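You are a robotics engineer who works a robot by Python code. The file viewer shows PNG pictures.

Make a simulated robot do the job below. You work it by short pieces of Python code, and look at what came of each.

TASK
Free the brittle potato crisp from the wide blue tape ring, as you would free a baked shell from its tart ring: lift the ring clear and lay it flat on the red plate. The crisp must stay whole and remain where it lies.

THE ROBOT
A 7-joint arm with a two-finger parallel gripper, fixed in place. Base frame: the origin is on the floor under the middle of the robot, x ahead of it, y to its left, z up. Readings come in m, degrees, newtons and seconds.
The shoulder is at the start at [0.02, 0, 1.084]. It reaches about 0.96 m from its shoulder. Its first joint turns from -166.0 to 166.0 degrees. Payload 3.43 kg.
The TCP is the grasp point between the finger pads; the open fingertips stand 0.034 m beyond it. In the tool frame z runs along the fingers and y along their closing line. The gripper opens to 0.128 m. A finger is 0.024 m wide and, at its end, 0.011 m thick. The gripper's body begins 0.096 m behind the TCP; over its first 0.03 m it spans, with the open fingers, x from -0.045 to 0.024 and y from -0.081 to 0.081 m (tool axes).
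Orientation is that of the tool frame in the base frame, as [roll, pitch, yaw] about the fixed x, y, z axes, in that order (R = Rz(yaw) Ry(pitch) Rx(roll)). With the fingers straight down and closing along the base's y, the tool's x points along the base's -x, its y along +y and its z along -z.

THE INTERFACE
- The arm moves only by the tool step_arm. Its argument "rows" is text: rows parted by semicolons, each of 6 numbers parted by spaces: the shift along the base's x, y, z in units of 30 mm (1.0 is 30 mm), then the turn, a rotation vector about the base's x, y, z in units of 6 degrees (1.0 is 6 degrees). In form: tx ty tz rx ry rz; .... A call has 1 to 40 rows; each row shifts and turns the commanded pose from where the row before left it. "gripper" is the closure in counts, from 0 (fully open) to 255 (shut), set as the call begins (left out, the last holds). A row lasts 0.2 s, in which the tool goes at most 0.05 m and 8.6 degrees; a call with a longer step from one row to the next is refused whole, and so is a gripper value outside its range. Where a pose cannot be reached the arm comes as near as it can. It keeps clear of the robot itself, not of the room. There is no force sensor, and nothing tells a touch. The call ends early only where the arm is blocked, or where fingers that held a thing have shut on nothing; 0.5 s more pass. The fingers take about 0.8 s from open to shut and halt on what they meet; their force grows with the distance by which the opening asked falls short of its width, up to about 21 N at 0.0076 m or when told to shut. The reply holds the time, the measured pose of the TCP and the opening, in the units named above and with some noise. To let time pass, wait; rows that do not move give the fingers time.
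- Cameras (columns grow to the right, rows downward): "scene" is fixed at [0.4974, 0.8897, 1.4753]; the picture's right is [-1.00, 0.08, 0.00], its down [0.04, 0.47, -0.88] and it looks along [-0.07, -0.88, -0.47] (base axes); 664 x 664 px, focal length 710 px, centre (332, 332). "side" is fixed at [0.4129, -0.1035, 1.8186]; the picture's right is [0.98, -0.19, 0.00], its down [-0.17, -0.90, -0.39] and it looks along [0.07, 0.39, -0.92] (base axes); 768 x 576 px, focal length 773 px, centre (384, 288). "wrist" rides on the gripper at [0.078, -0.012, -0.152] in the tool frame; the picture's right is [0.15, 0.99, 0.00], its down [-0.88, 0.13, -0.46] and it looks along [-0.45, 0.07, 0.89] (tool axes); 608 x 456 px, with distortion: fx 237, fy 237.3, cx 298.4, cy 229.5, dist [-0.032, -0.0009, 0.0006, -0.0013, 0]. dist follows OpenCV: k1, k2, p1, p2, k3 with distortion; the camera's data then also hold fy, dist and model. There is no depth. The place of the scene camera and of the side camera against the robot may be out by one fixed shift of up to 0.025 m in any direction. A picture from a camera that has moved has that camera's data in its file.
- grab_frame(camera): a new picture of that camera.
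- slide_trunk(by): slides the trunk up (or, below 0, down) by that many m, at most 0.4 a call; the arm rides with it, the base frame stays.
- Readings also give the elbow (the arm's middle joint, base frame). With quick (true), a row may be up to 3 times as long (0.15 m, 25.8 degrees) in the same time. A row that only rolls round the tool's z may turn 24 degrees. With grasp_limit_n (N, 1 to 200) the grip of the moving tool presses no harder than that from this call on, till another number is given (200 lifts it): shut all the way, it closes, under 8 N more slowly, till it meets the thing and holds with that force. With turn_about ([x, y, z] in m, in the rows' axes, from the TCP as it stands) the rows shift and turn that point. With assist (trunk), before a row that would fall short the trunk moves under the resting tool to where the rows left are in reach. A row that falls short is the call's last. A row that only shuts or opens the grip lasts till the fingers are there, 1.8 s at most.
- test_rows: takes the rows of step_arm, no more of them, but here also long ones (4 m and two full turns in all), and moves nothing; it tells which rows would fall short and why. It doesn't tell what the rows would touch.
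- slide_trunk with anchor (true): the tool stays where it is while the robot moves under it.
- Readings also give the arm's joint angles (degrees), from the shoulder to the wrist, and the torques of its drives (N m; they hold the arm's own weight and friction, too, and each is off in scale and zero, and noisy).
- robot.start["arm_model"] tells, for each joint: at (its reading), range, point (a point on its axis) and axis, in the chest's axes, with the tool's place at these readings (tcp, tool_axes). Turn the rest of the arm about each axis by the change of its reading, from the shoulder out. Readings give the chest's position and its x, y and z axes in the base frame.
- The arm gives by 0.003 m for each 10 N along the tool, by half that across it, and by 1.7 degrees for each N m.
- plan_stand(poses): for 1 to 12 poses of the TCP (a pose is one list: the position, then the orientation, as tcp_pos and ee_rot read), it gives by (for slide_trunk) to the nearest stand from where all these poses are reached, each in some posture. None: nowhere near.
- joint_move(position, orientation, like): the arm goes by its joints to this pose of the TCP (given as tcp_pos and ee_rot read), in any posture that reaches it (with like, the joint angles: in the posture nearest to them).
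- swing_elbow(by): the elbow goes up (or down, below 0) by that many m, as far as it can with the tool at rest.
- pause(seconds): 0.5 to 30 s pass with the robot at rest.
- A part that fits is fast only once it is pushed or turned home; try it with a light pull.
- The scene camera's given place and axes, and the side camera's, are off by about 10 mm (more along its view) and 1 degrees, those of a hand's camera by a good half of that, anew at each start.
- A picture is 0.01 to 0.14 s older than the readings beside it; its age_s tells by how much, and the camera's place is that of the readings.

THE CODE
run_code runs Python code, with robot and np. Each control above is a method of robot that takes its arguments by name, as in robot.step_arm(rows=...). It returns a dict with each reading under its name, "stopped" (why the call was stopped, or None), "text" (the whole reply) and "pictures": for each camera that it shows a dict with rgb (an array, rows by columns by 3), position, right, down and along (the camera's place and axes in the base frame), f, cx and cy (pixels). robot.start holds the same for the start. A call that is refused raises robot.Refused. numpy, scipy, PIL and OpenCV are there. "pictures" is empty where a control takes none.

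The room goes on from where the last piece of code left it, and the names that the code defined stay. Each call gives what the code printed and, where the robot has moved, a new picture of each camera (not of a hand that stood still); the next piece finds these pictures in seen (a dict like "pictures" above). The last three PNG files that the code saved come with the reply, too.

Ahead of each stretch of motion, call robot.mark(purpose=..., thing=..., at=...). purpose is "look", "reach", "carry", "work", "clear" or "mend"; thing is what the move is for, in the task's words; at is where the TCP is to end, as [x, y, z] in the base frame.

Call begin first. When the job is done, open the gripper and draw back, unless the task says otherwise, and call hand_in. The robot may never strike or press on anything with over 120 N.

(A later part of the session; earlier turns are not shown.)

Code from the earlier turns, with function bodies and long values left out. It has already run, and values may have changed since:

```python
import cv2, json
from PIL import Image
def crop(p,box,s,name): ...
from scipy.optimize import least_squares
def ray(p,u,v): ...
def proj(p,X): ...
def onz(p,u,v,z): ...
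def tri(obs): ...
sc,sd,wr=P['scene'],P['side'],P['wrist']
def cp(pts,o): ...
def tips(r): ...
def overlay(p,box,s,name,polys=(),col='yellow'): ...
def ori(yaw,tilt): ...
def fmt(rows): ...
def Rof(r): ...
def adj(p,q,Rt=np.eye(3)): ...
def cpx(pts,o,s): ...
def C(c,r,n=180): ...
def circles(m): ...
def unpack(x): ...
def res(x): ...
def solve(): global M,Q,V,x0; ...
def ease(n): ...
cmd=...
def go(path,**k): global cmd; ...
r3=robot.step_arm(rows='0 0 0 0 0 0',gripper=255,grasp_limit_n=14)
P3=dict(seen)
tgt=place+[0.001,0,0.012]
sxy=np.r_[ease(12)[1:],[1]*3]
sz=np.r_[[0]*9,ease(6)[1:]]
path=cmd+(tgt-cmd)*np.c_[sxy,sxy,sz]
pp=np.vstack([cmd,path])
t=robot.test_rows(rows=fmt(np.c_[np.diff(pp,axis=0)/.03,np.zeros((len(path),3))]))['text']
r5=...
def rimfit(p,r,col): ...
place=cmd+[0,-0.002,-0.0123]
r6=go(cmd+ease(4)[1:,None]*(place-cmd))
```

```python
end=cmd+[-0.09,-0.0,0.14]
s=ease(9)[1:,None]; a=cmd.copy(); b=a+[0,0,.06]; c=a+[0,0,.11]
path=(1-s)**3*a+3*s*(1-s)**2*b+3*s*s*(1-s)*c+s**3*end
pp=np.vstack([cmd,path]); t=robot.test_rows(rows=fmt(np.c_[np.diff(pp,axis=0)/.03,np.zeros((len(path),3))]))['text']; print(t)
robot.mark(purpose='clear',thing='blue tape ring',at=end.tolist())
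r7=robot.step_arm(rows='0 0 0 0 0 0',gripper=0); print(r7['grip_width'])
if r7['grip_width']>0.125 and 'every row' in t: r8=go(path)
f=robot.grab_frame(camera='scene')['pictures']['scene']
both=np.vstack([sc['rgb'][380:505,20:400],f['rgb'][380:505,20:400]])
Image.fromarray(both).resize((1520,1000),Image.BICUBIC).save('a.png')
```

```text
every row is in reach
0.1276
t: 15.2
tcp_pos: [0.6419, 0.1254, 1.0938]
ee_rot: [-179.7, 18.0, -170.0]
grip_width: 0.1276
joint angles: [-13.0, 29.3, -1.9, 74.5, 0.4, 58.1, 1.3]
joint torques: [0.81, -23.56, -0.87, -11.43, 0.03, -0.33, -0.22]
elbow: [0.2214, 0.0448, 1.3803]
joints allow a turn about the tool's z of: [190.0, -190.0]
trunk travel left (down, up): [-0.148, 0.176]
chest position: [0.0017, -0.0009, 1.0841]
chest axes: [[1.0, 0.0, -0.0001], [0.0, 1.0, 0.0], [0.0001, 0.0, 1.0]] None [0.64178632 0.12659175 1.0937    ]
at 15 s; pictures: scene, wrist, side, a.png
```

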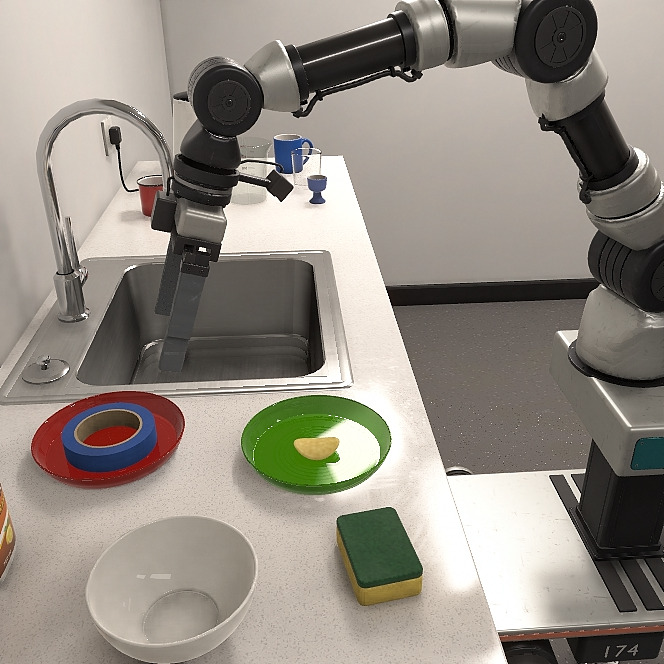

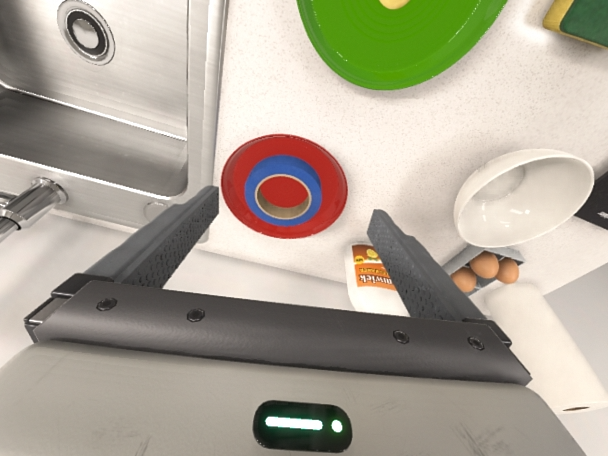

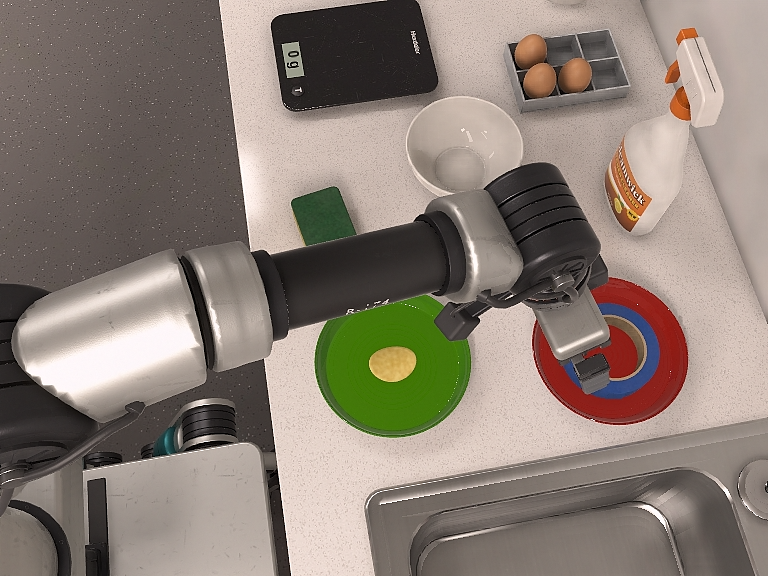

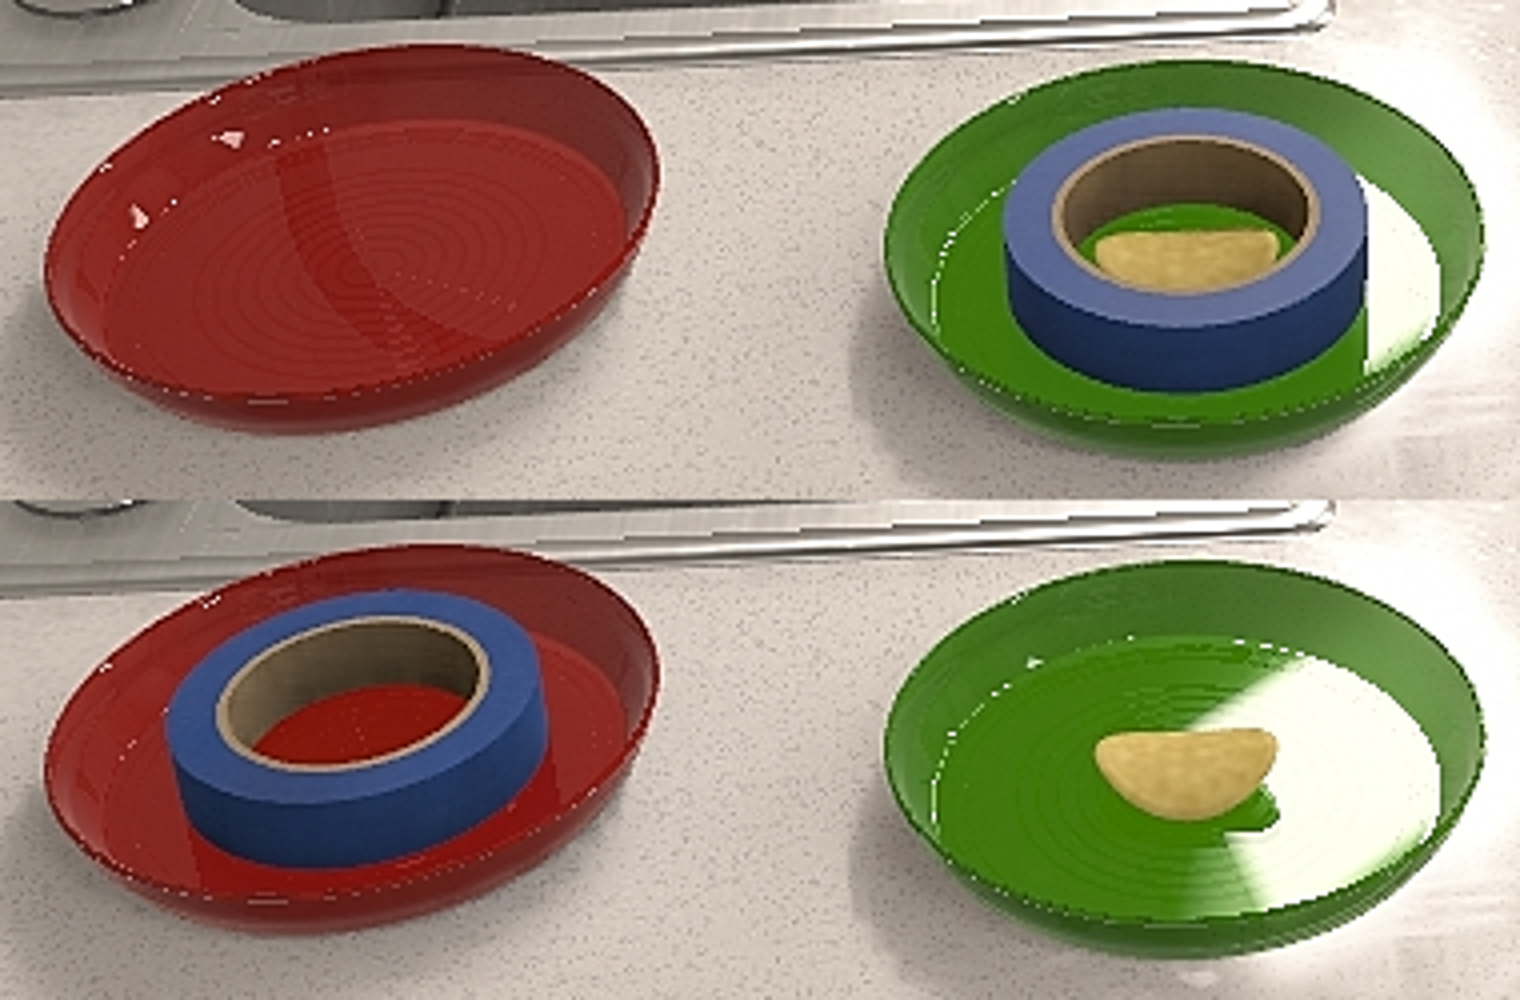

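Request:
hand_in()

```text
Handed in.
```

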